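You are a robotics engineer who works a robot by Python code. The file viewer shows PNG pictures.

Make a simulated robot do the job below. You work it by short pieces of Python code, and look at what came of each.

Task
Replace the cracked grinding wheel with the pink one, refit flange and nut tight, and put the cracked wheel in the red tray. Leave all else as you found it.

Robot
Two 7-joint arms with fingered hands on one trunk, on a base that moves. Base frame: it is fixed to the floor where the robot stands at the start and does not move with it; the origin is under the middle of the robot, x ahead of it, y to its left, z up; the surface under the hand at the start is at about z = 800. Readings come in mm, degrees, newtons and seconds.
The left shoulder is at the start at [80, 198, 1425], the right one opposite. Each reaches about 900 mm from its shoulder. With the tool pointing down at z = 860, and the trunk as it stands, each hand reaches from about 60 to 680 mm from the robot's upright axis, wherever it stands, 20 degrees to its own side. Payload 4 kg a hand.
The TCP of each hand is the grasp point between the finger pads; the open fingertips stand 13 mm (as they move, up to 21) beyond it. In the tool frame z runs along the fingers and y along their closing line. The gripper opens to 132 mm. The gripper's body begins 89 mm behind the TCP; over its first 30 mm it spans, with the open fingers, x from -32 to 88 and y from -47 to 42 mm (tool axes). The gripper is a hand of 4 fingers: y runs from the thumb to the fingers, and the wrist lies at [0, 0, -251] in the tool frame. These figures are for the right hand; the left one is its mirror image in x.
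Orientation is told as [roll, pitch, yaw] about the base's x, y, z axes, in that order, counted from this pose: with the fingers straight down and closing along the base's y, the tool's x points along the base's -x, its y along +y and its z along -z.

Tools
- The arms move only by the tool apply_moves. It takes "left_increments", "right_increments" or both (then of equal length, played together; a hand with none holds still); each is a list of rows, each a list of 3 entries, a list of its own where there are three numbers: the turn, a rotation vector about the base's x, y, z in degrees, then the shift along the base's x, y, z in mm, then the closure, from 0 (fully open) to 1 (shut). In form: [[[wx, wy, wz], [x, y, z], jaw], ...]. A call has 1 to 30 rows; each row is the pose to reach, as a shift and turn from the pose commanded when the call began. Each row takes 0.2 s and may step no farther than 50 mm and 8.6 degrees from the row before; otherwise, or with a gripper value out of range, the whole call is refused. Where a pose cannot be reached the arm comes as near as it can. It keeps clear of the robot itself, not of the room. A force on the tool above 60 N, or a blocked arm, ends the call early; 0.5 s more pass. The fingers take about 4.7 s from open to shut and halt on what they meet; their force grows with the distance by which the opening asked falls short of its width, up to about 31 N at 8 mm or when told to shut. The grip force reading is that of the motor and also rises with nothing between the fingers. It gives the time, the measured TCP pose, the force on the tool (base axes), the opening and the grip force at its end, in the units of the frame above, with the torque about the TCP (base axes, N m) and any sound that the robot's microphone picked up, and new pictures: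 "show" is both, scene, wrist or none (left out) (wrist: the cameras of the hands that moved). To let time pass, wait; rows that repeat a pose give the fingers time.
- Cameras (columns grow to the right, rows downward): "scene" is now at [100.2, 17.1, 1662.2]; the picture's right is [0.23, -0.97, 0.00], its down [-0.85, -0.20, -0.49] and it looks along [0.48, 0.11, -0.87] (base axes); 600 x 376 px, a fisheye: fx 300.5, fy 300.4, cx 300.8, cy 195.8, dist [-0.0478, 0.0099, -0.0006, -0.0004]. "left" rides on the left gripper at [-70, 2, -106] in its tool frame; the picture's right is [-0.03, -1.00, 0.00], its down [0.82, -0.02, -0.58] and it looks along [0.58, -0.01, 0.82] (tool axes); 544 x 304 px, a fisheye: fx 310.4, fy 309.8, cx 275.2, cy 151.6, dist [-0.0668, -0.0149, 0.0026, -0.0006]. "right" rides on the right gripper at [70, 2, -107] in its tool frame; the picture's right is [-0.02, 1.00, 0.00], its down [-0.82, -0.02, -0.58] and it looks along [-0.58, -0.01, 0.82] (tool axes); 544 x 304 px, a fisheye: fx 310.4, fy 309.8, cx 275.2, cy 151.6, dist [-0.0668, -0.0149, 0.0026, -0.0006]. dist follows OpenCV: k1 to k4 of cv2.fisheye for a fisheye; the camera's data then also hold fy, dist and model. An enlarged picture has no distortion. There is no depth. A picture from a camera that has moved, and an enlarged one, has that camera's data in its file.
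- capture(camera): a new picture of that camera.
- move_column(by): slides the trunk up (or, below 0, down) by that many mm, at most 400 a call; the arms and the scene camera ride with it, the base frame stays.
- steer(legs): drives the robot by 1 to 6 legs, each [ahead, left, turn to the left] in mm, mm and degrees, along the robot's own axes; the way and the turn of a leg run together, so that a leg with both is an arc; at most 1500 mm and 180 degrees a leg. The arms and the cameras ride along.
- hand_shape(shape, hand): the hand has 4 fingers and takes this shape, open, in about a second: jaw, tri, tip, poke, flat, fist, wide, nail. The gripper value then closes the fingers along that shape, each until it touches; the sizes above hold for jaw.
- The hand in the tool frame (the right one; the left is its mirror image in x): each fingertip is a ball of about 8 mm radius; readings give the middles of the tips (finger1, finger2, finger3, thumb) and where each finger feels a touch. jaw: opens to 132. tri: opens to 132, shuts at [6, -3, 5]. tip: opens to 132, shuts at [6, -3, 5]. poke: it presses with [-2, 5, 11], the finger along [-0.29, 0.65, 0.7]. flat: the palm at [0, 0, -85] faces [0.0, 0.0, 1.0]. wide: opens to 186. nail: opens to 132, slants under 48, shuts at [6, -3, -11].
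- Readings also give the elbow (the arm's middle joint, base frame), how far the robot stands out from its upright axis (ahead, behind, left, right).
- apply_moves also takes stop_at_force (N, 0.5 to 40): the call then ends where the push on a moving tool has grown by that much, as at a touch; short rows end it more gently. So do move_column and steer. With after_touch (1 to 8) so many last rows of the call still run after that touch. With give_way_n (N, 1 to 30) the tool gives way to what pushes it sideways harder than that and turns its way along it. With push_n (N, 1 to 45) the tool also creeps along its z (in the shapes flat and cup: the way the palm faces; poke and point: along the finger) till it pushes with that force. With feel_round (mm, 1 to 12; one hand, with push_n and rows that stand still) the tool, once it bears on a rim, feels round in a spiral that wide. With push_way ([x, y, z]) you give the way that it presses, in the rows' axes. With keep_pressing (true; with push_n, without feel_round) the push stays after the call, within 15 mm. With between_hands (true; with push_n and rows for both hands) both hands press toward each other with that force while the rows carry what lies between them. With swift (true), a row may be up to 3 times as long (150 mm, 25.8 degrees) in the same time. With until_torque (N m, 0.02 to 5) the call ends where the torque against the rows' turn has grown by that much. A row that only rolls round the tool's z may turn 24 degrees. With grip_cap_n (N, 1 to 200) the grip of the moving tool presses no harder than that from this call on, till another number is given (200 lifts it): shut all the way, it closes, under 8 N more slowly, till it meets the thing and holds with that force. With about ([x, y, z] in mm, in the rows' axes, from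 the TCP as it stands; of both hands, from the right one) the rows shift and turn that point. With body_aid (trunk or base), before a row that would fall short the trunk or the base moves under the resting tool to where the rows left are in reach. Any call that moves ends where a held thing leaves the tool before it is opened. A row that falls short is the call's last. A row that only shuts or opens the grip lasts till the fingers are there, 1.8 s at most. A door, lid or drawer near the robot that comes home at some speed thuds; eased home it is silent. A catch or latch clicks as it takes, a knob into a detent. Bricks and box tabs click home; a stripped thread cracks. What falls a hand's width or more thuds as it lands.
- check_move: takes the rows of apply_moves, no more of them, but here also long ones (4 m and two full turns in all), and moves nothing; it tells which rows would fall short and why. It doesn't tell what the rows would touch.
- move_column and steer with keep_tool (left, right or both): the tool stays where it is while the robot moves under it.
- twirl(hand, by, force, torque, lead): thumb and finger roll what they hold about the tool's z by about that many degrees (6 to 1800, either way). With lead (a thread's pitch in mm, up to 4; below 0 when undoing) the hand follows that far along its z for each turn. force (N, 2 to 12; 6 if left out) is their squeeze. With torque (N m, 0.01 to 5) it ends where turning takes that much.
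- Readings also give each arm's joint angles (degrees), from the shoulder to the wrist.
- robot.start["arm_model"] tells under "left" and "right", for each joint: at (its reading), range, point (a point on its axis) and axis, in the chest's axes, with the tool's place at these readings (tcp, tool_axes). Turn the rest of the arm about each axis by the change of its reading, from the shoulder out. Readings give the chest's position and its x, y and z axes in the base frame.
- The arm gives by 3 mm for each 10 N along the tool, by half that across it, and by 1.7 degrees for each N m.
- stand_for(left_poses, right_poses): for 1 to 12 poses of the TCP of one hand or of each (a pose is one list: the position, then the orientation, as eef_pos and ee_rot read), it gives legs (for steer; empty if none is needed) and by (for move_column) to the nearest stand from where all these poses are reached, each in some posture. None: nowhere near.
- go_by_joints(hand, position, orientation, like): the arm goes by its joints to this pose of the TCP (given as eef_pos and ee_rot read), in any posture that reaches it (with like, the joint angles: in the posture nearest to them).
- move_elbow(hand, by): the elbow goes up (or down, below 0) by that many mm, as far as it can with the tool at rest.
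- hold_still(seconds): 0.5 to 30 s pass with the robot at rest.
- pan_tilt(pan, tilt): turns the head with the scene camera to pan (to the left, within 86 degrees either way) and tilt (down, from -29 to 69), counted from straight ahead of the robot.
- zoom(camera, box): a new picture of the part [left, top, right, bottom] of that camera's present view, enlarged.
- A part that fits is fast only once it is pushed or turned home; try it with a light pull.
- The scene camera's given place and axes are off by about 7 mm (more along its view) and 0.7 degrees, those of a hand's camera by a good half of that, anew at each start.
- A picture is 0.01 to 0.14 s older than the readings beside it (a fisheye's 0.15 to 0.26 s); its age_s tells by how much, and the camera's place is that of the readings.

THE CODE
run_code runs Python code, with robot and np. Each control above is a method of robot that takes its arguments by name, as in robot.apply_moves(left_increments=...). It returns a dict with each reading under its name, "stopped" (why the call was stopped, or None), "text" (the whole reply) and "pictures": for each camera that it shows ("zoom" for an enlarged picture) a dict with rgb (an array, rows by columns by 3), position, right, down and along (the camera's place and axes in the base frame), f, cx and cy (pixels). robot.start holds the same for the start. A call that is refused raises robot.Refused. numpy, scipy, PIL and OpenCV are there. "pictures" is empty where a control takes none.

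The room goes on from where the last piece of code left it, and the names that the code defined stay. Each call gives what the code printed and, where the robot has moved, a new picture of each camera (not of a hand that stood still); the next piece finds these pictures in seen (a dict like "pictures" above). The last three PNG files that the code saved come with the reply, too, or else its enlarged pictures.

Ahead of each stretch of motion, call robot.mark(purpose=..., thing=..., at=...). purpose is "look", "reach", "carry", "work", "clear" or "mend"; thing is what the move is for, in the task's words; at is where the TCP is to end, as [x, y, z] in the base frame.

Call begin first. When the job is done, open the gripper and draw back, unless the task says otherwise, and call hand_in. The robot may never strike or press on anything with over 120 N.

Request:
begin()

```text
The code runs in /workdir/runs/start0.
time_s: 0.0
left_eef_pos: [367.4, 275.6, 984.2]
left_ee_rot: [0.0, 0.0, 0.1]
left_ft_force: [0.1, -0.9, -0.5]
left_moment: [0.03, -0.04, -0.02]
left_opening: 132.0
left_grasp_force: 0.0
left_shape: jaw
left_fingertips: [[-18.6, 74.0, 4.6], [18.4, 74.0, 4.4], [18.1, -73.5, 5.3], [-17.9, -73.7, 4.9]]
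left_joint angles: [15.1, -40.6, 67.2, 83.8, 56.2, -143.0, 131.1]
left_elbow: [78.9, 198.0, 1163.5]
right_eef_pos: [390.4, -17.7, 984.9]
right_ee_rot: [0.0, -0.1, 0.0]
right_ft_force: [0.4, -0.1, -0.2]
right_moment: [0.02, -0.01, -0.03]
right_opening: 131.7
right_grasp_force: 0.0
right_shape: jaw
right_fingertips: [[18.2, 73.9, 5.4], [-18.3, 73.7, 5.0], [-17.4, -74.1, 4.7], [17.5, -74.8, 4.4]]
right_joint angles: [-30.3, -20.1, 52.4, 81.9, 62.7, -151.2, 3.0]
right_elbow: [135.4, -166.2, 1143.6]
trunk travel left (down, up): [-835.0, 5.0]
robot x, y, heading: [1.5, 2.3, -0.3]
stands out: [462.0, 275.0, 359.0, 304.0]
chest position: [1.2, 0.2, 1425.2]
chest axes: [[1.0, 0.0, -0.0012], [0.0, 1.0, -0.0005], [0.0012, 0.0005, 1.0]]
head pan, tilt: [13.5, 60.4]
at 0 s; pictures: scene, right, left
```

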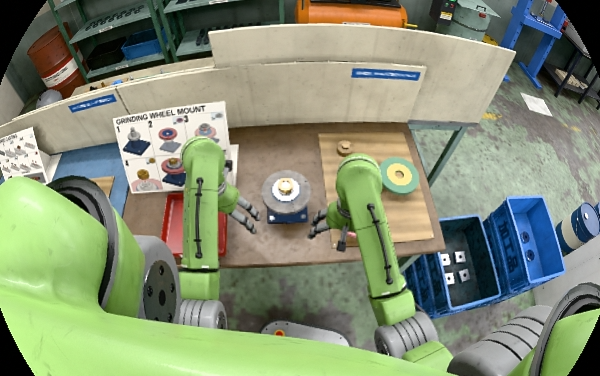

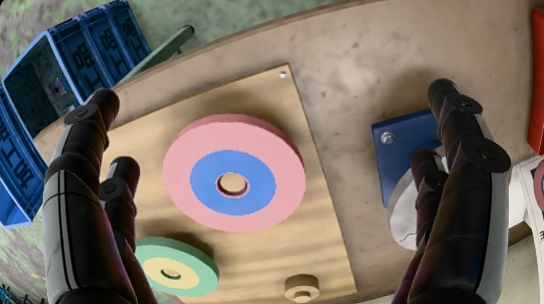

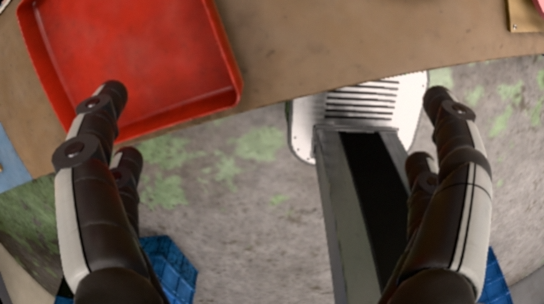

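```python
from PIL import Image
import json
def sv(p,name,scale=1):
    im=Image.fromarray(p['rgb'])
    if scale!=1: im=im.resize((int(im.width*scale),int(im.height*scale)),Image.LANCZOS)
    im.save(name)
print(robot.start.keys())
z1=robot.zoom(camera='scene',box=[105,95,235,200])
print(z1['text']); 
p=z1['pictures']['zoom']; print({k:(v if k!='rgb' else v.shape) for k,v in p.items()})
sv(p,'a.png')
z2=robot.zoom(camera='scene',box=[245,160,330,235]); sv(z2['pictures']['zoom'],'b.png')
z3=robot.zoom(camera='scene',box=[310,120,450,260]); sv(z3['pictures']['zoom'],'c.png')
print(robot.start['arm_model'])
for k,p in robot.start['pictures'].items(): print(k,{k:(v if k!='rgb' else v.shape) for k,v in p.items()})
```

```text
dict_keys(['stopped', 'text', 'time_s', 'left_eef_pos', 'left_ee_rot', 'left_ft_force', 'left_moment', 'left_opening', 'left_grasp_force', 'left_shape', 'left_fingertips', 'left_joint angles', 'left_elbow', 'right_eef_pos', 'right_ee_rot', 'right_ft_force', 'right_moment', 'right_opening', 'right_grasp_force', 'right_shape', 'right_fingertips', 'right_joint angles', 'right_elbow', 'trunk travel left (down, up)', 'robot x, y, heading', 'stands out', 'chest position', 'chest axes', 'head pan, tilt', 'pictures', 'arm_model'])
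3.29 times; it has an f, cx and cy of its own
{'position': array([ 100.2,   17.1, 1662.2]), 'right': array([ 2.328e-01, -9.725e-01,  2.000e-04]), 'down': array([-0.8465, -0.2027, -0.4924]), 'along': array([ 0.4789,  0.1145, -0.8704]), 'f': 988.7, 'cx': 820.3, 'cy': 502.9, 'age_s': 0.153, 'rgb': (600, 600, 3)}
{'left': {'at': [15.1, -40.6, 67.23, 83.8, 56.16, -142.97, 131.06], 'range': [[-107.0, 107.0], [-66.0, 124.0], [-26.0, 95.0], [2.0, 147.0], [-164.0, 164.0], [-164.0, 164.0], [-172.0, 172.0]], 'point': [[78.2, 196.8, 100.4], [78.3, 196.8, 0.3], [-27.1, 168.4, -127.3], [76.9, 196.5, -261.2], [177.4, 223.6, -260.7], [365.0, 274.2, -188.0], [365.1, 274.3, -258.0]], 'axis': [[-0.0012, -0.0005, 1.0], [0.2606, -0.9655, -0.0002], [0.2606, -0.9655, -0.0002], [0.2606, -0.9655, -0.0002], [-0.9043, -0.244, -0.3503], [-0.5699, -0.6533, 0.4984], [-0.0017, -0.0012, 1.0]], 'slides': [False, False, False, False, False, False, False], 'tcp': [365.4, 274.5, -439.4], 'tool_axes': [[-1.0, 0.0003, -0.0017], [0.0003, 1.0, 0.0012], [0.0017, 0.0012, -1.0]]}, 'right': {'at': [-30.26, -20.12, 52.36, 81.86, 62.73, -151.18, 2.99], 'range': [[-107.0, 107.0], [-66.0, 124.0], [-26.0, 95.0], [2.0, 147.0], [-164.0, 164.0], [-164.0, 164.0], [-172.0, 172.0]], 'point': [[78.2, -198.3, 100.2], [78.3, -198.2, 0.1], [28.6, -227.3, -157.6], [132.5, -166.7, -280.3], [222.1, -114.4, -273.2], [385.6, -19.0, -188.2], [385.9, -19.0, -258.2]], 'axis': [[0.0012, 0.0005, -1.0], [0.5039, -0.8638, 0.0002], [0.5039, -0.8638, 0.0002], [0.5039, -0.8638, 0.0002], [0.788, 0.4597, 0.4095], [0.8664, 0.046, -0.4973], [0.0033, 0.0003, -1.0]], 'slides': [False, False, False, False, False, False, False], 'tcp': [386.5, -18.9, -439.6], 'tool_axes': [[-1.0, -0.0007, -0.0033], [-0.0007, 1.0, 0.0003], [0.0033, 0.0003, -1.0]]}}
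scene {'position': array([ 100.2,   17.1, 1662.2]), 'right': array([ 2.328e-01, -9.725e-01,  2.000e-04]), 'down': array([-0.8465, -0.2027, -0.4924]), 'along': array([ 0.4789,  0.1145, -0.8704]), 'f': 300.5, 'cx': 300.8, 'cy': 195.8, 'fy': 300.4, 'dist': array([-0.0478,  0.0099, -0.0006, -0.0004]), 'model': 'fisheye', 'age_s': 0.153, 'rgb': (376, 600, 3)}
right {'position': array([ 319.6,  -17.8, 1092.1]), 'right': array([ 0.0228,  0.9997, -0.0012]), 'down': array([ 0.8154, -0.0178,  0.5786]), 'along': array([ 0.5784, -0.0142, -0.8157]), 'f': 310.4, 'cx': 275.2, 'cy': 151.6, 'fy': 309.8, 'dist': array([-0.0668, -0.0149,  0.0026, -0.0006]), 'model': 'fisheye', 'age_s': 0.236, 'rgb': (304, 544, 3)}
left {'position': array([ 438.2,  277.4, 1090. ]), 'right': array([ 2.520e-02, -9.997e-01,  6.000e-04]), 'down': array([-0.8163, -0.0202,  0.5772]), 'along': array([-0.5771, -0.0151, -0.8165]), 'f': 310.4, 'cx': 275.2, 'cy': 151.6, 'fy': 309.8, 'dist': array([-0.0668, -0.0149,  0.0026, -0.0006]), 'model': 'fisheye', 'age_s': 0.228, 'rgb': (304, 544, 3)}
at 0 s; pictures: a.png, b.png, c.png
```

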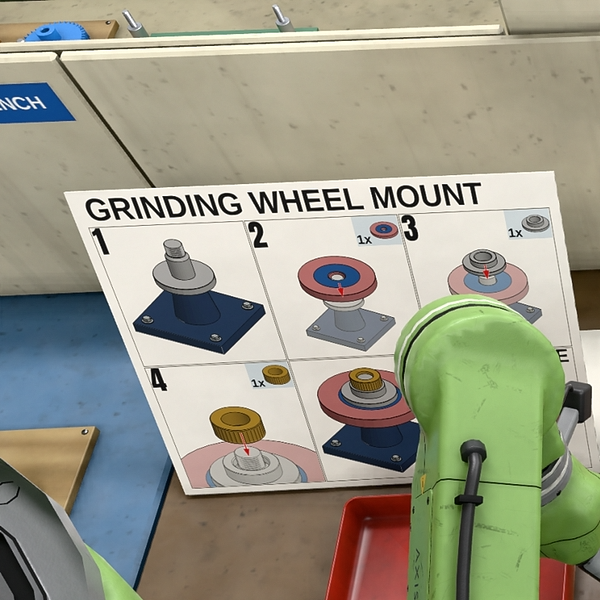

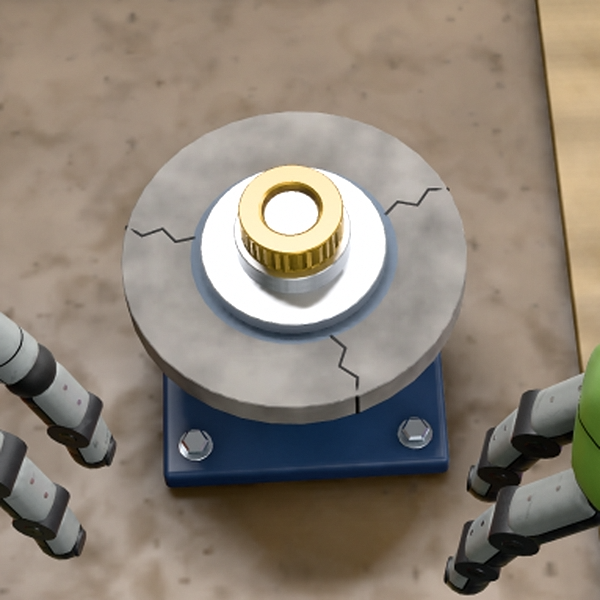

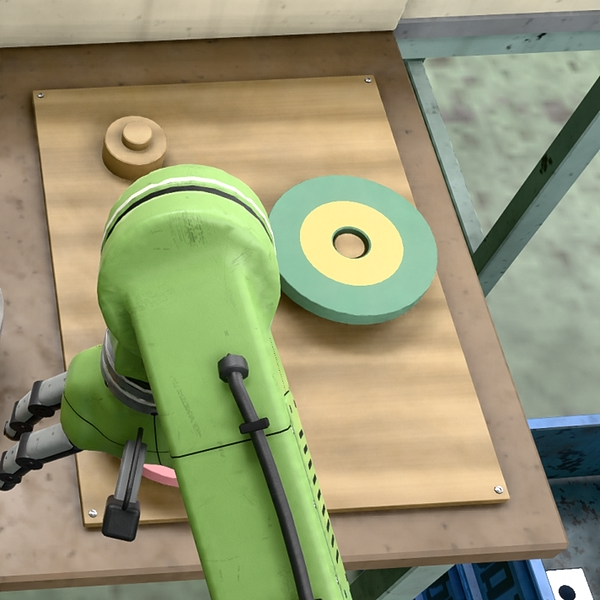

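```python
import cv2
from scipy.spatial.transform import Rotation as Rot
def ray(p,u,v):
    if p.get('model')=='fisheye':
        K=np.array([[p['f'],0,p['cx']],[0,p['fy'],p['cy']],[0,0,1]])
        xy=cv2.fisheye.undistortPoints(np.array([[[u,v]]],float),K,np.array(p['dist'],float))[0,0]
    else:
        xy=np.array([(u-p['cx'])/p['f'],(v-p['cy'])/p.get('fy',p['f'])])
    d=np.array(p['right'])*xy[0]+np.array(p['down'])*xy[1]+np.array(p['along'])
    return np.array(p['position'],float),d/np.linalg.norm(d)
def onz(p,u,v,z):
    o,d=ray(p,u,v); return o+d*(z-o[2])/d[2]
def proj(p,P):
    P=np.atleast_2d(np.array(P,float))-np.array(p['position'])
    c=np.stack([P@np.array(p['right']),P@np.array(p['down']),P@np.array(p['along'])],1)
    if p.get('model')=='fisheye':
        r=np.hypot(c[:,0],c[:,1]); th=np.arctan2(r,c[:,2]); k=p['dist']
        td=th*(1+k[0]*th**2+k[1]*th**4+k[2]*th**6+k[3]*th**8)
        return np.stack([p['cx']+p['f']*td*c[:,0]/r,p['cy']+p['fy']*td*c[:,1]/r],1)
    return np.stack([p['cx']+p['f']*c[:,0]/c[:,2],p['cy']+p.get('fy',p['f'])*c[:,1]/c[:,2]],1)
def tri(*rs):
    A=np.zeros((3,3));b=np.zeros(3)
    for o,d in rs:
        M=np.eye(3)-np.outer(d,d);A+=M;b+=M@o
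    P=np.linalg.solve(A,b)
    return P,[float(np.linalg.norm(np.cross(P-o,d))) for o,d in rs]
def Z(cam,box,name=None):
    p=robot.zoom(camera=cam,box=box)['pictures']['zoom']
    if name: sv(p,name)
    return p
np.set_printoptions(precision=2,suppress=True)
S0=robot.start['pictures']
zs_mount=z2['pictures']['zoom']; zs_board=z3['pictures']['zoom']
zr_pink=Z('right',[150,90,320,260],'a.png')
zr_mount=Z('right',[350,90,510,260],'b.png')
zr_low=Z('right',[120,170,370,304],'c.png')
for p in (zs_mount,zs_board,zr_pink,zr_mount,zr_low): print({k:(v if k!='rgb' else v.shape) for k,v in p.items()})
```

```text
{'position': array([ 100.2,   17.1, 1662.2]), 'right': array([ 0.23, -0.97,  0.  ]), 'down': array([-0.85, -0.2 , -0.49]), 'along': array([ 0.48,  0.11, -0.87]), 'f': 2084.2, 'cx': 395.1, 'cy': 287.6, 'age_s': 0.153, 'rgb': (600, 600, 3)}
{'position': array([ 100.2,   17.1, 1662.2]), 'right': array([ 0.23, -0.97,  0.  ]), 'down': array([-0.85, -0.2 , -0.49]), 'along': array([ 0.48,  0.11, -0.87]), 'f': 1122.0, 'cx': -34.5, 'cy': 325.6, 'age_s': 0.153, 'rgb': (600, 600, 3)}
{'position': array([ 319.6,  -17.8, 1092.1]), 'right': array([ 0.02,  1.  , -0.  ]), 'down': array([ 0.82, -0.02,  0.58]), 'along': array([ 0.58, -0.01, -0.82]), 'f': 884.6, 'cx': 406.9, 'cy': 191.9, 'age_s': 0.236, 'rgb': (544, 544, 3)}
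{'position': array([ 319.6,  -17.8, 1092.1]), 'right': array([ 0.02,  1.  , -0.  ]), 'down': array([ 0.82, -0.02,  0.58]), 'along': array([ 0.58, -0.01, -0.82]), 'f': 627.3, 'cx': -155.4, 'cy': 196.4, 'age_s': 0.236, 'rgb': (544, 544, 3)}
{'position': array([ 319.6,  -17.8, 1092.1]), 'right': array([ 0.02,  1.  , -0.  ]), 'down': array([ 0.82, -0.02,  0.58]), 'along': array([ 0.58, -0.01, -0.82]), 'f': 546.9, 'cx': 348.9, 'cy': 83.7, 'age_s': 0.236, 'rgb': (544, 544, 3)}
at 0 s; pictures: a.png, b.png, c.png
```

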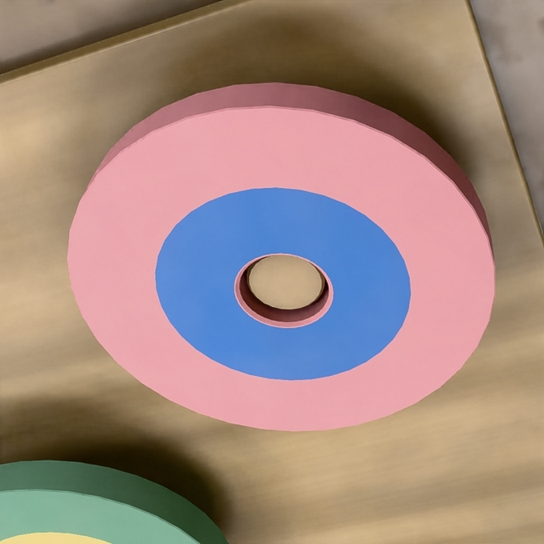

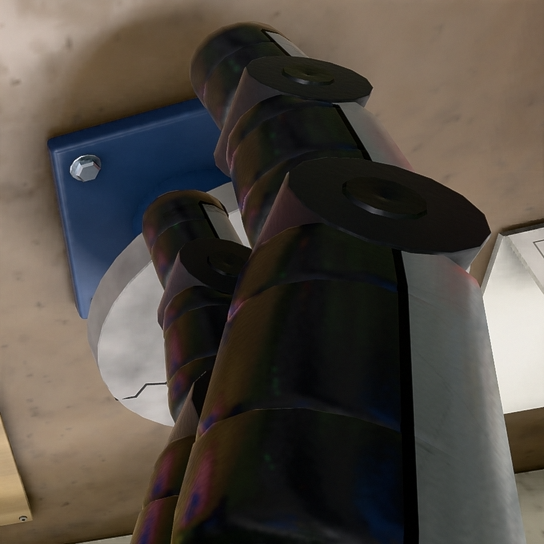

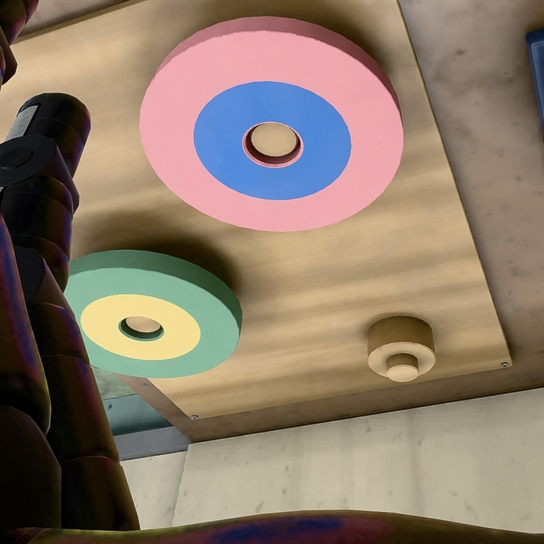

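```python
print('peg top',tri(ray(zs_board,137,133),ray(zr_low,403,373)))
print('green hole top',tri(ray(zs_board,351.5,243),ray(zr_low,142,328)))
print('screw far-left',tri(ray(zs_board,40.5,95),ray(zr_low,504.5,365)))
print('screw far-right',tri(ray(zs_board,368.5,80),ray(zr_low,195,417)))
print('screw near-left',tri(ray(zs_board,93,513),ray(S0['right'],283,74.5)))
print('bolt',tri(ray(zs_mount,414,431),ray(zr_mount,86,170)))
print('crack end',tri(ray(zs_mount,448,189),ray(zr_mount,118,399)))
for z in (860,880,900,920,940): print(z,onz(zs_mount,290,207,z))
za=Z('scene',[150,170,250,270],'a.png')
zb=Z('left',[0,0,260,160],'b.png')
zc=Z('scene',[265,168,305,208],'c.png')
```

```text
peg top (array([769.5 ,  16.72, 865.3 ]), [1.0545949978827542, 1.054594997882727])
green hole top (array([ 689.6 , -176.97,  871.33]), [0.5274783610106137, 0.527478361010694])
screw far-left (array([822.18, 114.23, 832.18]), [1.3648292631376304, 1.364829263137512])
screw far-right (array([ 910.8 , -188.29,  835.98]), [1.0034837577043905, 1.003483757704328])
screw near-left (array([453.52, -11.87, 740.81]), [1.1952101828671782, 1.1952101828670219])
bolt (array([494.09, 101.33, 823.75]), [1.9366593748707062, 1.936659374870697])
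crack end (array([568.7 , 104.91, 907.31]), [1.0487844418537442, 1.0487844418536525])
860 [571.23 178.58 860.  ]
880 [559.48 174.56 880.  ]
900 [547.74 170.53 900.  ]
920 [536.  166.5 920. ]
940 [524.25 162.48 940.  ]
at 0 s; pictures: a.png, b.png, c.png
```

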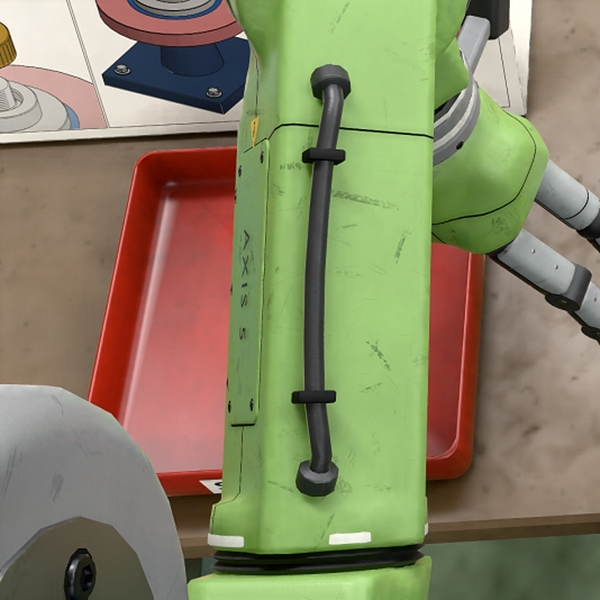

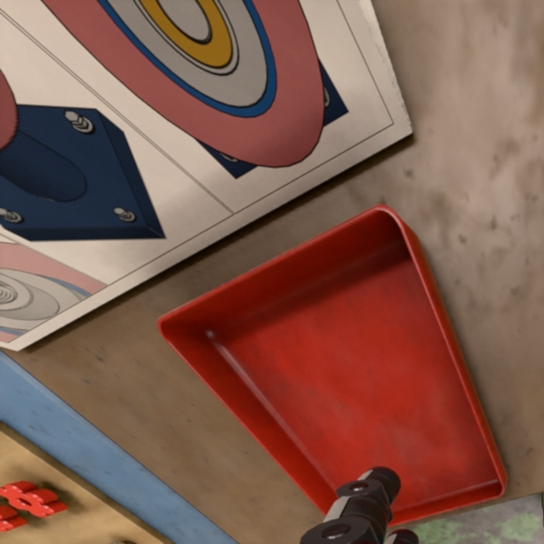

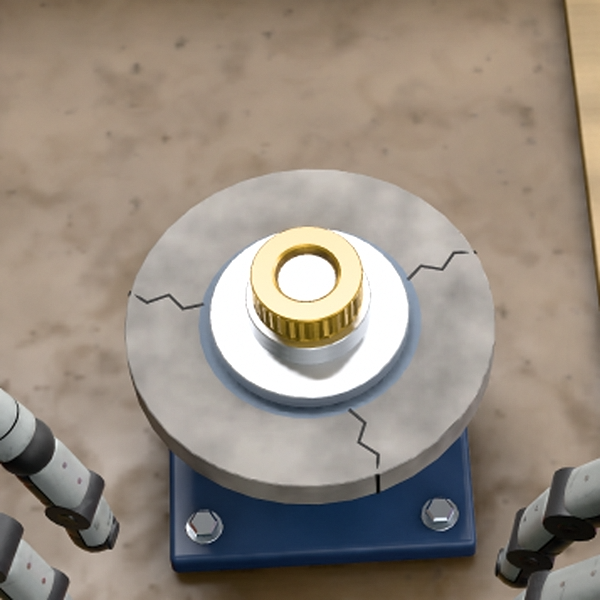

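```python
from PIL import ImageDraw
R0=np.diag([-1.,1,-1])
def Rtool(rpy): return Rot.from_euler('xyz',rpy,degrees=True).as_matrix()@R0
def tips(r,h):
    return np.array(r[h+'_eef_pos'])+np.array(r[h+'_fingertips'])@Rtool(r[h+'_ee_rot']).T
def overlay(p,name,pts=(),balls=(),circles=(),scale=1):
    im=Image.fromarray(p['rgb']).convert('RGB')
    if scale!=1: im=im.resize((int(im.width*scale),int(im.height*scale)),Image.LANCZOS)
    d=ImageDraw.Draw(im)
    T=lambda uv:(np.array(uv)+0.5)*scale-0.5
    for P in pts:
        u,v=T(proj(p,P)[0]); d.line([u-4,v,u+4,v],fill='red'); d.line([u,v-4,u,v+4],fill='red')
    for P,r in balls:
        n=np.array(P)-p['position'];n/=np.linalg.norm(n);a=np.cross(n,[0.3,0.2,1]);a/=np.linalg.norm(a);b=np.cross(n,a)
        t=np.linspace(0,2*np.pi,40)[:,None]
        d.line([tuple(x) for x in T(proj(p,P+r*(np.cos(t)*a+np.sin(t)*b)))],fill='yellow')
    for P,r in circles:
        t=np.linspace(0,2*np.pi,90)
        for x in T(proj(p,np.array(P)+r*np.stack([np.cos(t),np.sin(t),0*t],1))): d.point(tuple(x),fill=(255,0,0))
    im.save(name)
st=robot.start
zl=Z('scene',[222,192,268,238]); zr=Z('scene',[298,202,344,248])
overlay(zl,'a.png',balls=[(P,8) for P in tips(st,'left')])
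overlay(zr,'b.png',balls=[(P,8) for P in tips(st,'right')])
overlay(S0['right'],'c1.png',balls=[(P,8) for P in tips(st,'right')],scale=2)
overlay(S0['left'],'c2.png',balls=[(P,8) for P in tips(st,'left')],scale=2)
Image.fromarray(np.vstack([np.array(Image.open('c1.png')),np.array(Image.open('c2.png'))])).save('c.png')
import os; os.remove('c1.png'); os.remove('c2.png')
```

```text
at 0 s; pictures: a.png, b.png, c.png
```

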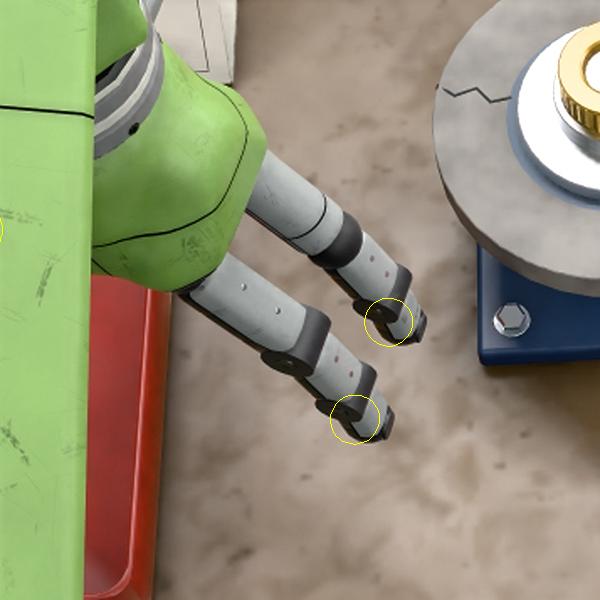

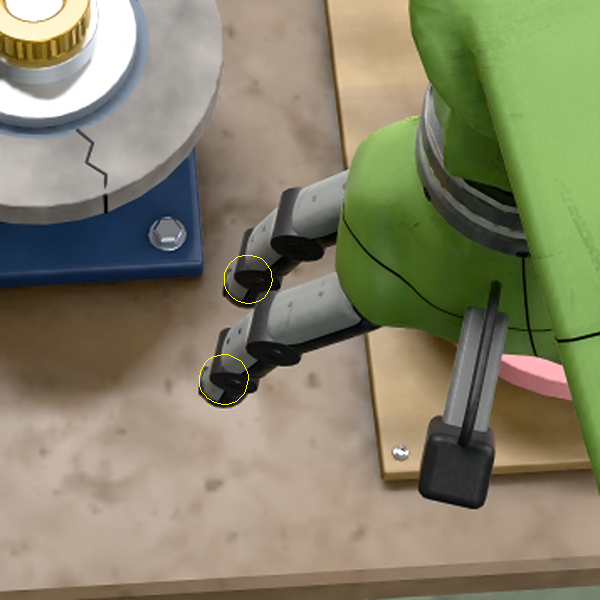

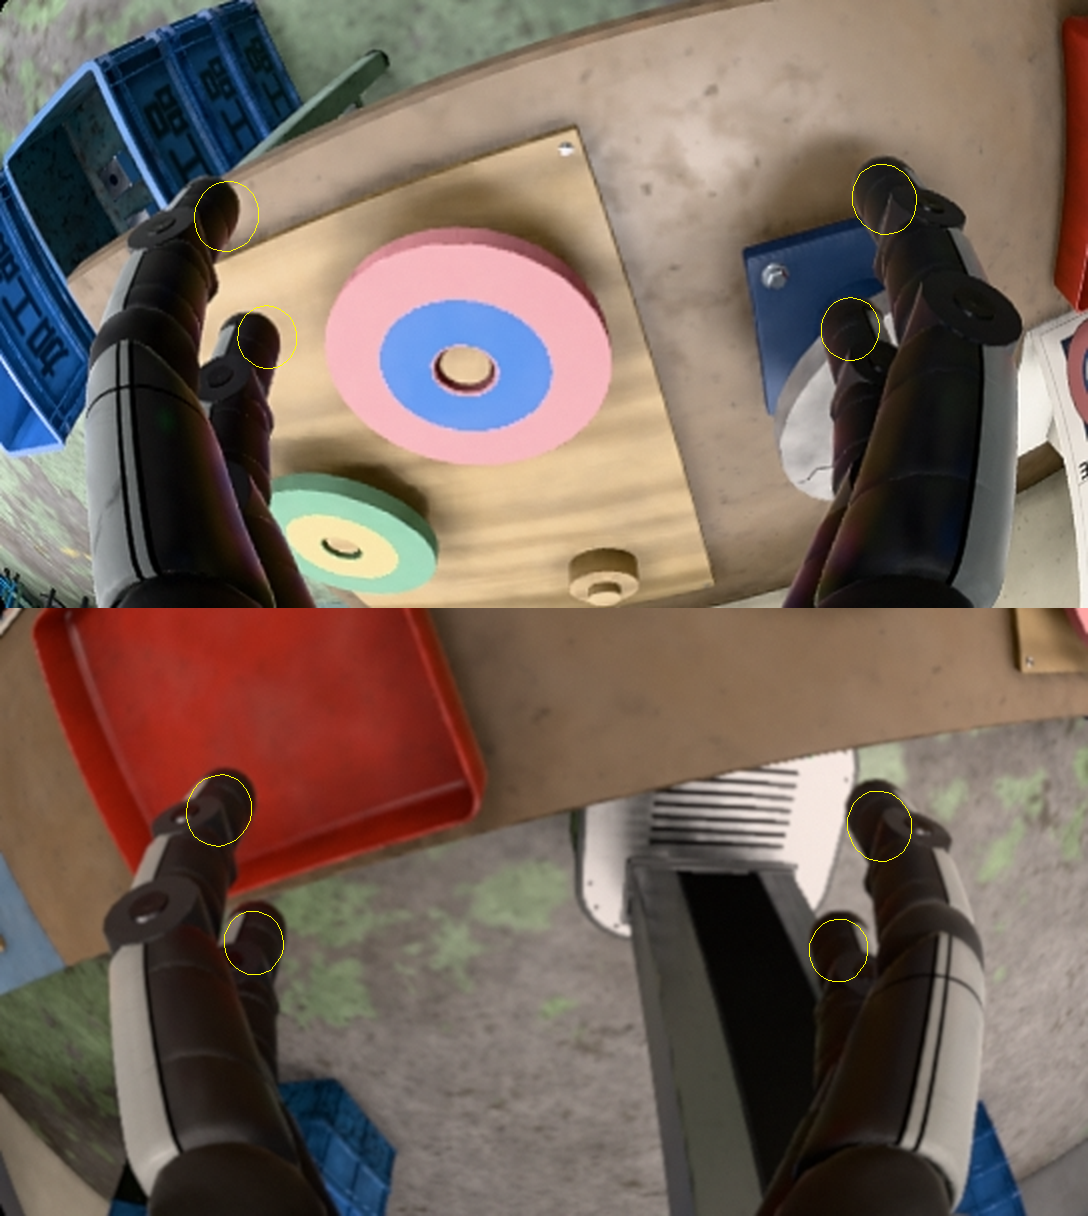

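```python
zl_screw=Z('left',[480,0,544,64],'a.png')
zr_screw=Z('right',[250,45,320,115],'b.png')
zr_tray=Z('right',[460,60,544,240],'c.png')
```

```text
at 0 s; pictures: a.png, b.png, c.png
```

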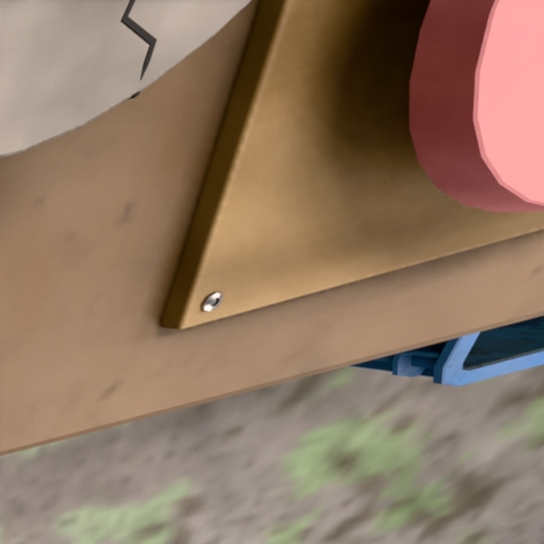

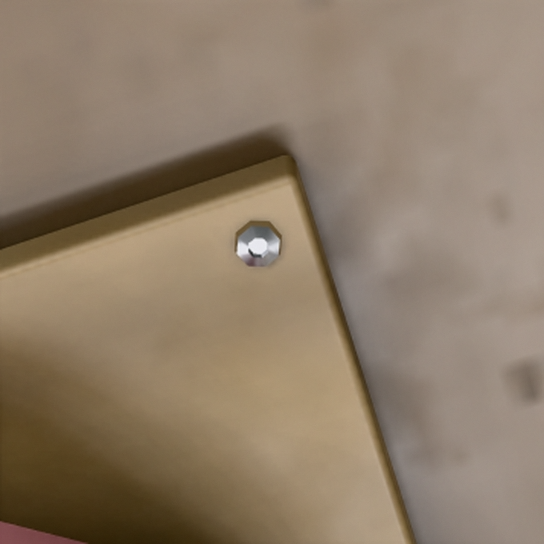

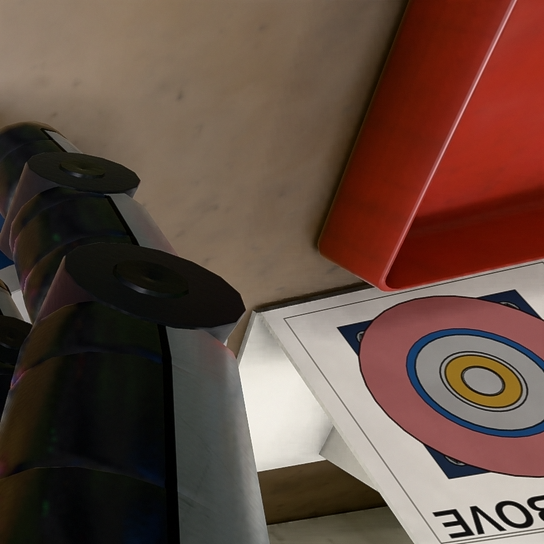

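```python
zs_far=Z('scene',[310,120,365,175],'a.png')
zr_far=Z('right',[270,240,370,304],'b.png')
zl_tray=Z('left',[170,0,330,130],'c.png')
```

```text
at 0 s; pictures: a.png, b.png, c.png
```

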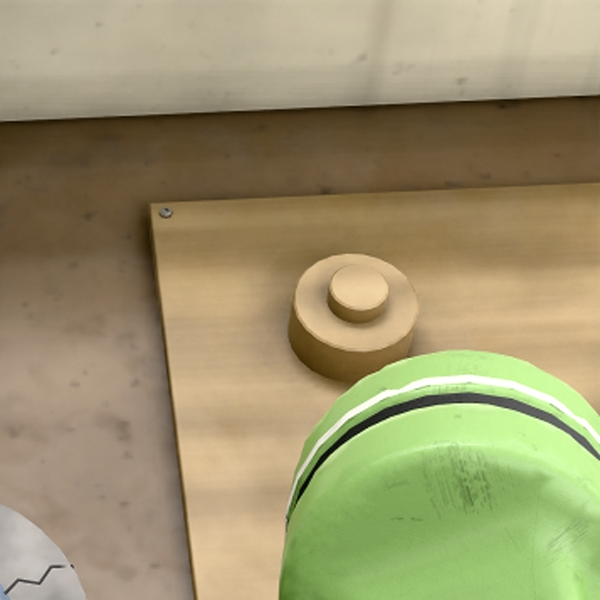

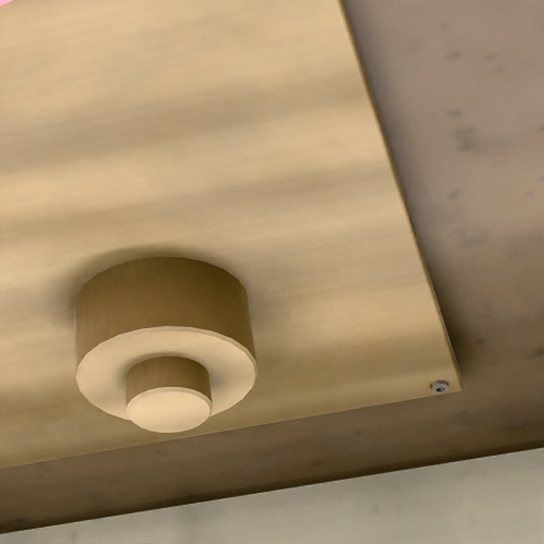

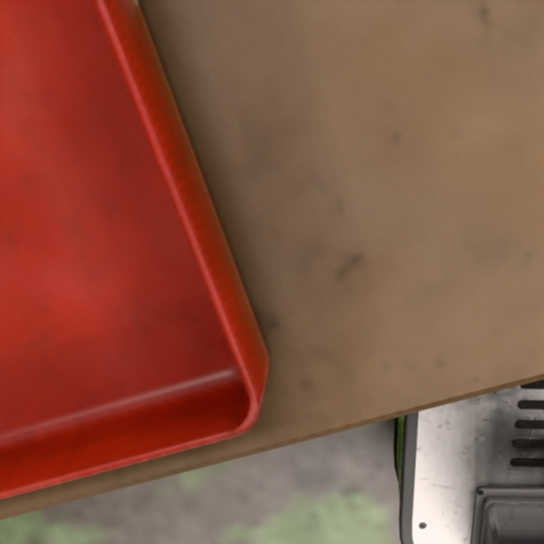

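```python
from scipy.optimize import least_squares
CAL={'scene':np.zeros(6),'left':np.zeros(6),'right':np.zeros(6)}
def corr(p,cam,c=None):
    c=CAL[cam] if c is None else c
    A=np.stack([p['right'],p['down'],p['along']],1).astype(float)
    q=dict(p); q['position']=np.array(p['position'])+A@c[:3]
    B=A@Rot.from_rotvec(np.radians(c[3:])).as_matrix()
    q['right'],q['down'],q['along']=B[:,0],B[:,1],B[:,2]
    return q
OBS=[('sNL',zs_board,'scene',93,513,1.5),('sNL',zr,'scene',400,453,2),('sNL',zr_screw,'right',258,245,2),('sNL',zl_screw,'left',211,301,2),
('sFL',zs_far,'scene',166,212.5,1.5),('sFL',zr_far,'right',439.5,387,1.5),
('sFR',zs_board,'scene',368.5,80,1),('sFR',zr_low,'right',195,417,1),('sNR',zs_board,'scene',499,490,1),
('peg',zs_far,'scene',358.5,287,1.5),('peg',zr_far,'right',168.5,409.5,1.5),
('green',zs_board,'scene',351.5,243,1.5),('green',zr_low,'right',142,328,1.5),
('bolt',zs_mount,'scene',414,431,2),('bolt',zr_mount,'right',86,170,2),
('cr1',zs_mount,'scene',448,189,2),('cr1',zr_mount,'right',118,399,2),
('cr2',zs_mount,'scene',357,398,2),('cr2',zl_screw,'left',135,96,3),
('tFR',zr_tray,'right',384,288,4),('tFR',zb,'left',385,206,3),
('tNR',zl_tray,'left',254,425,5),('tNR',za,'scene',466,455,10),
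('tFL',zb,'left',159,323,3),('tFL',za,'scene',139,155,5),
('ib',zb,'left',393,125,1.5),('ib',zr_tray,'right',284,319,1.5),('ib',za,'scene',508,107,2)]
names=sorted({o[0] for o in OBS})
init={}
for n in names:
    rs=[ray(o[1],o[3],o[4]) for o in OBS if o[0]==n]
    init[n]=tri(*rs)[0] if len(rs)>1 else onz(*[(o[1],o[3],o[4],810) for o in OBS if o[0]==n][0])
cams=['scene','left','right']
SIG={'scene':np.array([3.5,3.5,6,.45,.45,.45]),'left':np.array([2,2,3.5,.25,.25,.25]),'right':np.array([2,2,3.5,.25,.25,.25])}
def res(x):
    C={c:x[6*i:6*i+6] for i,c in enumerate(cams)}; P={n:x[18+3*i:21+3*i] for i,n in enumerate(names)}
    r=[C[c]/SIG[c] for c in cams]
    for n,p,c,u,v,s in OBS: r.append((proj(corr(p,c,C[c]),P[n])[0]-[u,v])/s)
    r.append(np.array([P[k][2]-P['sNL'][2] for k in ('sFL','sFR','sNR')])/0.3)
    return np.concatenate(r)
sol=least_squares(res,np.concatenate([np.zeros(18)]+[init[n] for n in names]))
cov=np.linalg.inv(sol.jac.T@sol.jac); sd=np.sqrt(np.diag(cov))
print(sol.cost)
for i,c in enumerate(cams): CAL[c]=sol.x[6*i:6*i+6]; print(c,CAL[c],sd[6*i:6*i+6])
PT={}
for i,n in enumerate(names): PT[n]=sol.x[18+3*i:21+3*i]; print(n,PT[n],sd[18+3*i:21+3*i])
```

```text
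8.84696712677156
scene [-0.21  0.98 -8.12  0.27  0.01 -0.44] [2.94 3.05 4.88 0.21 0.19 0.2 ]
left [ 1.46  1.4  -1.22 -0.06  0.02  0.21] [1.81 1.81 2.3  0.23 0.2  0.22]
right [1.62 0.25 7.16 0.35 0.03 0.02] [1.71 1.75 2.28 0.21 0.18 0.17]
bolt [499.36 103.05 815.91] [3.4  2.16 5.31]
cr1 [579.02 108.44 896.01] [3.37 2.   3.51]
cr2 [470.61 121.58 895.23] [1.98 1.79 3.  ]
green [ 713.83 -184.06  850.58] [5.02 3.25 4.04]
ib [556.77 367.15 811.18] [3.06 2.99 4.14]
peg [794.9   18.67 845.79] [4.62 2.23 3.38]
sFL [847.86 120.61 811.63] [4.74 2.34 3.46]
sFR [ 947.55 -195.73  811.6 ] [5.94 3.52 3.46]
sNL [427.98 -11.06 811.59] [1.97 1.89 3.45]
sNR [ 527.48 -328.24  811.59] [3.06 3.95 3.47]
tFL [453.41 577.12 829.59] [3.19 7.92 8.35]
tFR [515.32 373.39 836.96] [2.93 3.95 4.88]
tNR [312.21 304.94 840.92] [4.23 2.69 8.31]
at 0 s; pictures: none, as the robot has not moved
```

```python
def fitc(p,cam,uv,z):
    q=corr(p,cam); P=np.array([onz(q,u,v,z) for u,v in uv])
    A=np.c_[2*P[:,:2],np.ones(len(P))]; s=np.linalg.lstsq(A,(P[:,:2]**2).sum(1),rcond=None)[0]
    r=np.sqrt(s[2]+s[0]**2+s[1]**2); return np.array([s[0],s[1],z]),r,np.std(np.hypot(*(P[:,:2]-s[:2]).T))
def fitz(p,cam,uv,xy,z0):
    q=corr(p,cam)
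    def f(x): 
        P=np.array([onz(q,u,v,x[0]) for u,v in uv]); return np.hypot(*(P[:,:2]-xy).T)-x[1]
    s=least_squares(f,[z0,20]); return s.x,np.std(s.fun)
w=fitc(zc,'scene',[(310,169.5),(129,292),(476,252),(378,476),(495,320),(125,325),(200,203),(420,199)],896); print('wheel',w)
print('nut top',fitz(zc,'scene',[(307,226.5),(251,273),(363,273),(307,319)],w[0][:2],930),fitc(zc,'scene',[(307,226.5),(251,273),(363,273),(307,319)],940))
print('nut bot',fitz(zc,'scene',[(253,300),(363,300),(308,346)],w[0][:2],930))
print('hub top',fitz(zc,'scene',[(246,298),(371,298),(308,350)],w[0][:2],930))
print('flange top',fitz(zc,'scene',[(210,313),(409,313),(310,398),(275,235)],w[0][:2],930))
print('spindle top',fitz(zc,'scene',[(307,254),(279,278),(335,278),(307,301)],w[0][:2],930))
pk=fitc(zr_pink,'right',[(67.5,260),(495,280),(300,431),(265,107),(150,382),(440,388),(130,146),(430,168)],850.5); print('pink',pk)
print('pink blot',fitc(zr_pink,'right',[(155,277),(411,290),(275,188),(290,380)],850.5))
print('pink bore',fitc(zr_pink,'right',[(239,288),(330,292),(283,255),(285,323)],850.5))
print('pink bottom',fitz(zr_pink,'right',[(265,83),(190,95),(350,96),(130,130),(440,157)],pk[0][:2],835))
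print('peg top',fitc(zs_far,'scene',[(329,287),(388,287),(358,264),(359,310)],846))
print('peg shoulder',fitz(zs_far,'scene',[(294,302),(420,302),(355,253),(358,351)],PT['peg'][:2],836))
Z('scene',[160,105,225,150],'a.png'); Z('scene',[125,155,190,198],'b.png')
sv({'rgb':zc['rgb'][200:430,190:430]},'c.png',4)
```

```text
wheel (array([530.88, 165.04, 896.  ]), np.float64(74.39889028146817), np.float64(0.31817655388493876))
nut top (array([934.02,  21.35]), np.float64(0.3330631128900169)) (array([527.42, 163.61, 940.  ]), np.float64(21.179561151716847), np.float64(0.28681452540899605))
nut bot (array([914.62,  21.68]), np.float64(0.101608272238678))
hub top (array([916.42,  24.57]), np.float64(0.12223026549076266))
flange top (array([904.37,  39.39]), np.float64(0.20580893476251516))
spindle top (array([930.27,  10.8 ]), np.float64(0.09000663152521098))
pink (array([530.77, -64.34, 850.5 ]), np.float64(73.9788264063377), np.float64(0.9896291514949744))
pink blot (array([531.24, -64.65, 850.5 ]), np.float64(44.82683201301767), np.float64(0.13130796477191342))
pink bore (array([530.39, -64.3 , 850.5 ]), np.float64(15.954526364850727), np.float64(0.05876855671724656))
pink bottom (array([835.25,  73.9 ]), np.float64(1.2625316159213622))
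peg top (array([794.78,  19.07, 846.  ]), np.float64(13.861620119898273), np.float64(0.017670095203730654))
peg shoulder (array([835.44,  29.75]), np.float64(0.256821983705601))
at 0 s; pictures: a.png, b.png, c.png
```

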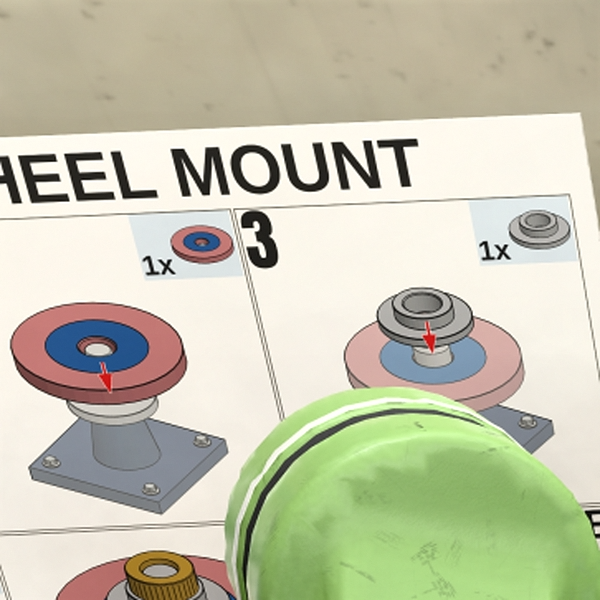

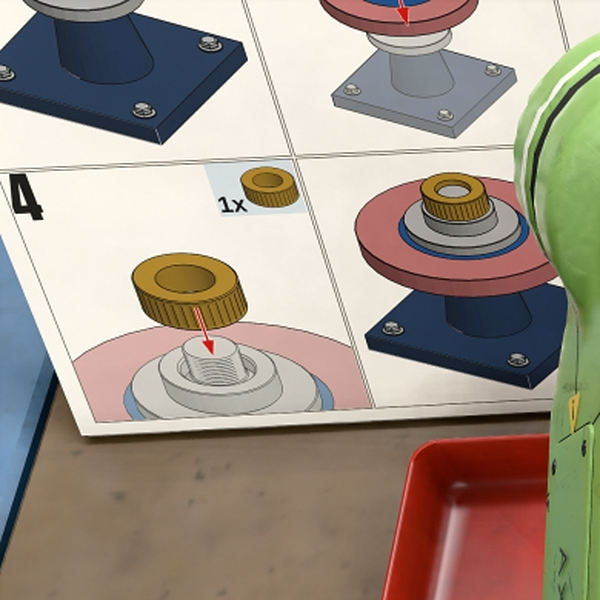

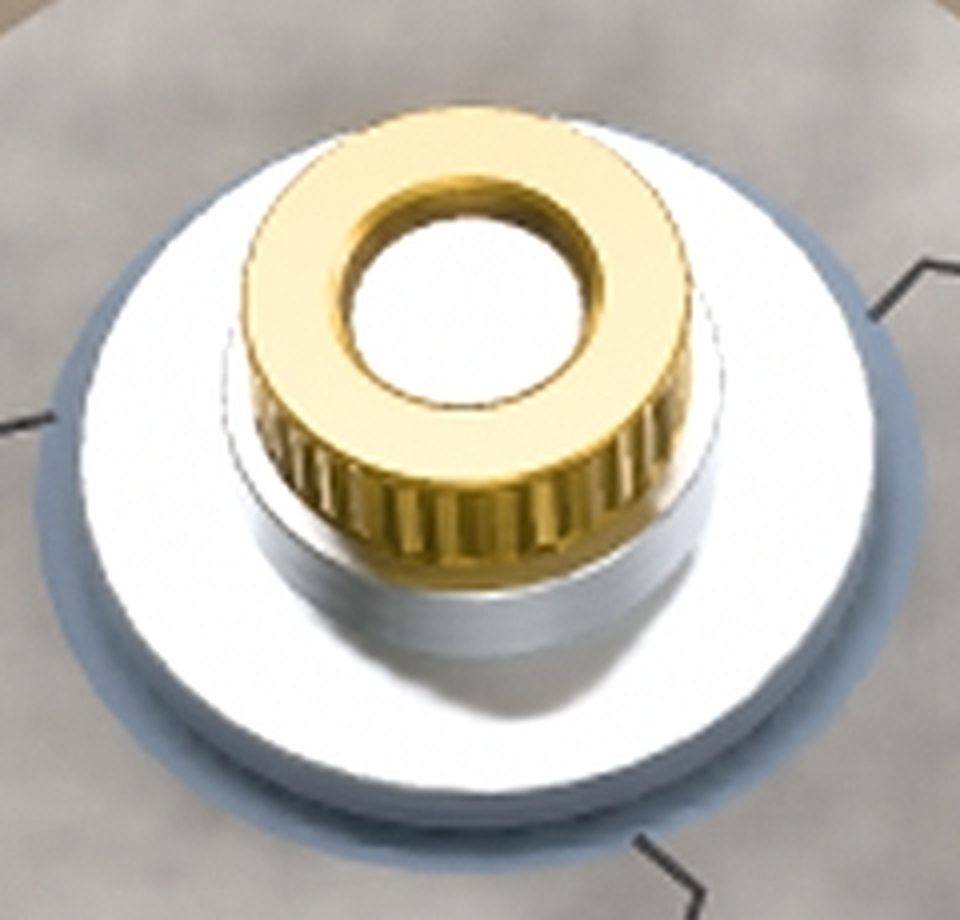

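```python
AX=np.array([531.,165.])
r0=np.array(st['right_eef_pos']); l0=np.array(st['left_eef_pos'])
d=(np.r_[AX,932]-r0).tolist()
print(robot.check_move(right_increments=[[[0,0,-140],[d[0],d[1],-10],0.5],[[0,0,-140],d,0.5],[[0,0,-40],d,0.5],[[0,0,60],d,0.5],[[0,0,160],d,0.5]])['text'])
print(robot.stand_for(right_poses=[[531,165,932,0,0,-140],[531,165,932,0,0,0],[531,165,932,0,0,160]],left_poses=[[531,165,880,0,0,-28],[531,-64,830,0,0,-28],[385,440,800,0,0,-28]]))
print(robot.check_move(left_increments=[[[0,0,-28],(np.array([385,440,800])-l0).tolist(),0.5]])['text'])
print(robot.check_move(left_increments=[[[0,0,0],[0,0,0],0.5],[[0,0,-28],(np.array([531,-64,830])-l0).tolist(),0.5]],right_increments=[[[0,0,0],[0,-250,0],0.5]]*2)['text'])
```

```text
right hand would fall short: row 5 (row 5: joint 7 at its end (1 is at the shoulder); short by 0.0 mm and 4.0 degrees; another posture of the arm reaches the last pose; with body_aid the robot looks for a place from which the rows are in reach)
right fingertips at the last pose, as now bent (base frame): [[520.0, 89.0, 927.0], [486.0, 101.0, 927.0], [537.0, 240.0, 927.0], [570.0, 228.0, 927.0]]
{'stopped': None, 'text': 'legs: [[225.0, 75.0, 0.0]]\nby: 0.0', 'legs': [[225.0, 75.0, 0.0]], 'by': 0.0, 'pictures': {}}
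every row is in reach
left fingertips at the last pose, as now bent (base frame): [[435.0, 496.0, 796.0], [403.0, 513.0, 796.0], [334.0, 383.0, 796.0], [365.0, 366.0, 796.0]]
every row is in reach
left fingertips at the last pose, as now bent (base frame): [[581.0, -8.0, 826.0], [549.0, 9.0, 826.0], [480.0, -121.0, 826.0], [511.0, -138.0, 826.0]]
right fingertips at the last pose, as now bent (base frame): [[370.0, -194.0, 980.0], [406.0, -194.0, 980.0], [406.0, -342.0, 980.0], [370.0, -342.0, 980.0]]
at 0 s; pictures: scene
```

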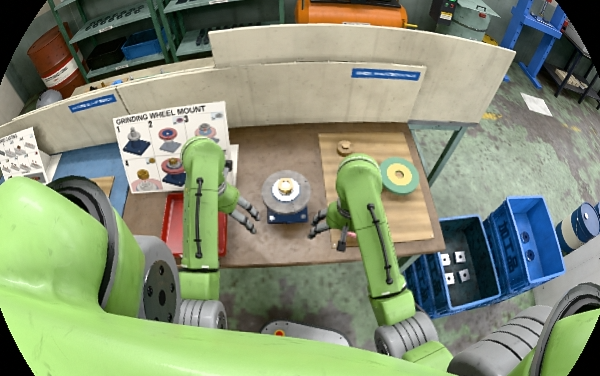

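```python
AM=robot.start['arm_model']
def fk(h,q):
    m=AM[h]; R=np.eye(3); t=np.zeros(3); pts=[]
    for i in range(7):
        p=np.array(m['point'][i]); a=np.array(m['axis'][i]); pts.append(R@p+t)
        Ri=Rot.from_rotvec(a/np.linalg.norm(a)*np.radians(q[i]-m['at'][i])).as_matrix()
        t=R@(p-Ri@p)+t; R=R@Ri
    return R@np.array(m['tcp'])+t, R@np.array(m['tool_axes']).T, np.array(pts)
def ik(h,P,yaw,chest=1425,q0=None):
    m=AM[h]; q0=np.array(m['at'] if q0 is None else q0); rg=np.array(m['range'])
    def f(q):
        p,R,_=fk(h,q)
        return np.r_[p+[1,0,chest]-P,300*Rot.from_matrix(R@Rtool([0,0,yaw]).T).as_rotvec(),0.02*(q-q0)]
    s=least_squares(f,q0,bounds=(rg[:,0],rg[:,1])); return s.x,np.linalg.norm(s.fun[:6]),fk(h,s.x)[2][3]+[1,0,chest]
for ch in (1425,1385,1345):
    print(ch)
    print(' R nut',*ik('right',[531,165,932],0,ch))
    print(' L wheel',*ik('left',[531,165,885],-28,ch))
    print(' L pink',*ik('left',[531,-64,840],-28,ch))
    print(' L tray',*ik('left',[385,440,810],-28,ch))
    print(' L tray up',*ik('left',[385,440,980],-28,ch))
```

```text
1425
 R nut [ -38.82   45.98    7.19   33.45   33.06 -104.87  -18.15] 0.05213990109390669 [ 295.22  -24.65 1236.93]
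 L wheel [  -4.05    3.5    36.44   53.78   38.13 -114.93  104.15] 0.014291439861375554 [ 224.95  186.69 1152.17]
 L pink [-30.04  30.56  14.38  33.53  28.22 -93.91 120.19] 0.04385014397415858 [ 278.29   82.07 1187.4 ]
 L tray [  38.52   -5.89   32.15   58.7    31.95 -102.6    55.45] 0.017624693835877336 [ 149.61  252.66 1123.66]
 L tray up [  38.51  -13.03   50.9    73.89   58.58 -146.05   82.08] 0.009581357506823414 [ 152.94  255.3  1151.32]
1385
 R nut [ -38.82   42.36   13.53   38.23   38.44 -115.53  -12.77] 0.03535063239903522 [ 291.81  -27.41 1197.01]
 L wheel [  -4.05    1.54   41.66   56.55   43.36 -124.13  109.37] 0.011877765421802248 [ 225.    186.69 1119.8 ]
 L pink [ -30.04   24.91   22.77   38.63   32.87 -104.41  124.84] 0.02957529796617125 [ 269.35   87.27 1146.7 ]
 L tray [  38.52   -8.95   36.78   63.89   36.56 -112.05   60.06] 0.015295801624107758 [ 145.52  249.4  1087.79]
 L tray up [  38.51  -14.84   59.48   71.49   68.11 -157.3    91.61] 0.007241569322572006 [ 158.39  259.64 1128.92]
1345
 R nut [ -38.81   40.93   18.32   41.1    43.92 -125.08   -7.29] 0.02792474674014115 [ 292.08  -27.2  1163.65]
 L wheel [  -4.05    0.28   47.09   57.92   49.28 -133.37  115.3 ] 0.010075948263148414 [ 228.02  186.48 1090.28]
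 L pink [ -30.03   21.58   29.32   42.06   37.55 -113.8   129.53] 0.023038718844508463 [ 265.57   89.46 1111.31]
 L tray [  38.52  -10.95   40.9    68.28   41.88 -121.74   65.38] 0.013537582803535064 [ 144.72  248.76 1052.97]
 L tray up [  38.5   -18.76   73.73   63.04   74.28 -164.     97.78] 0.00859289948376076 [ 161.12  261.82 1119.52]
at 0 s; pictures: none, as the robot has not moved
```

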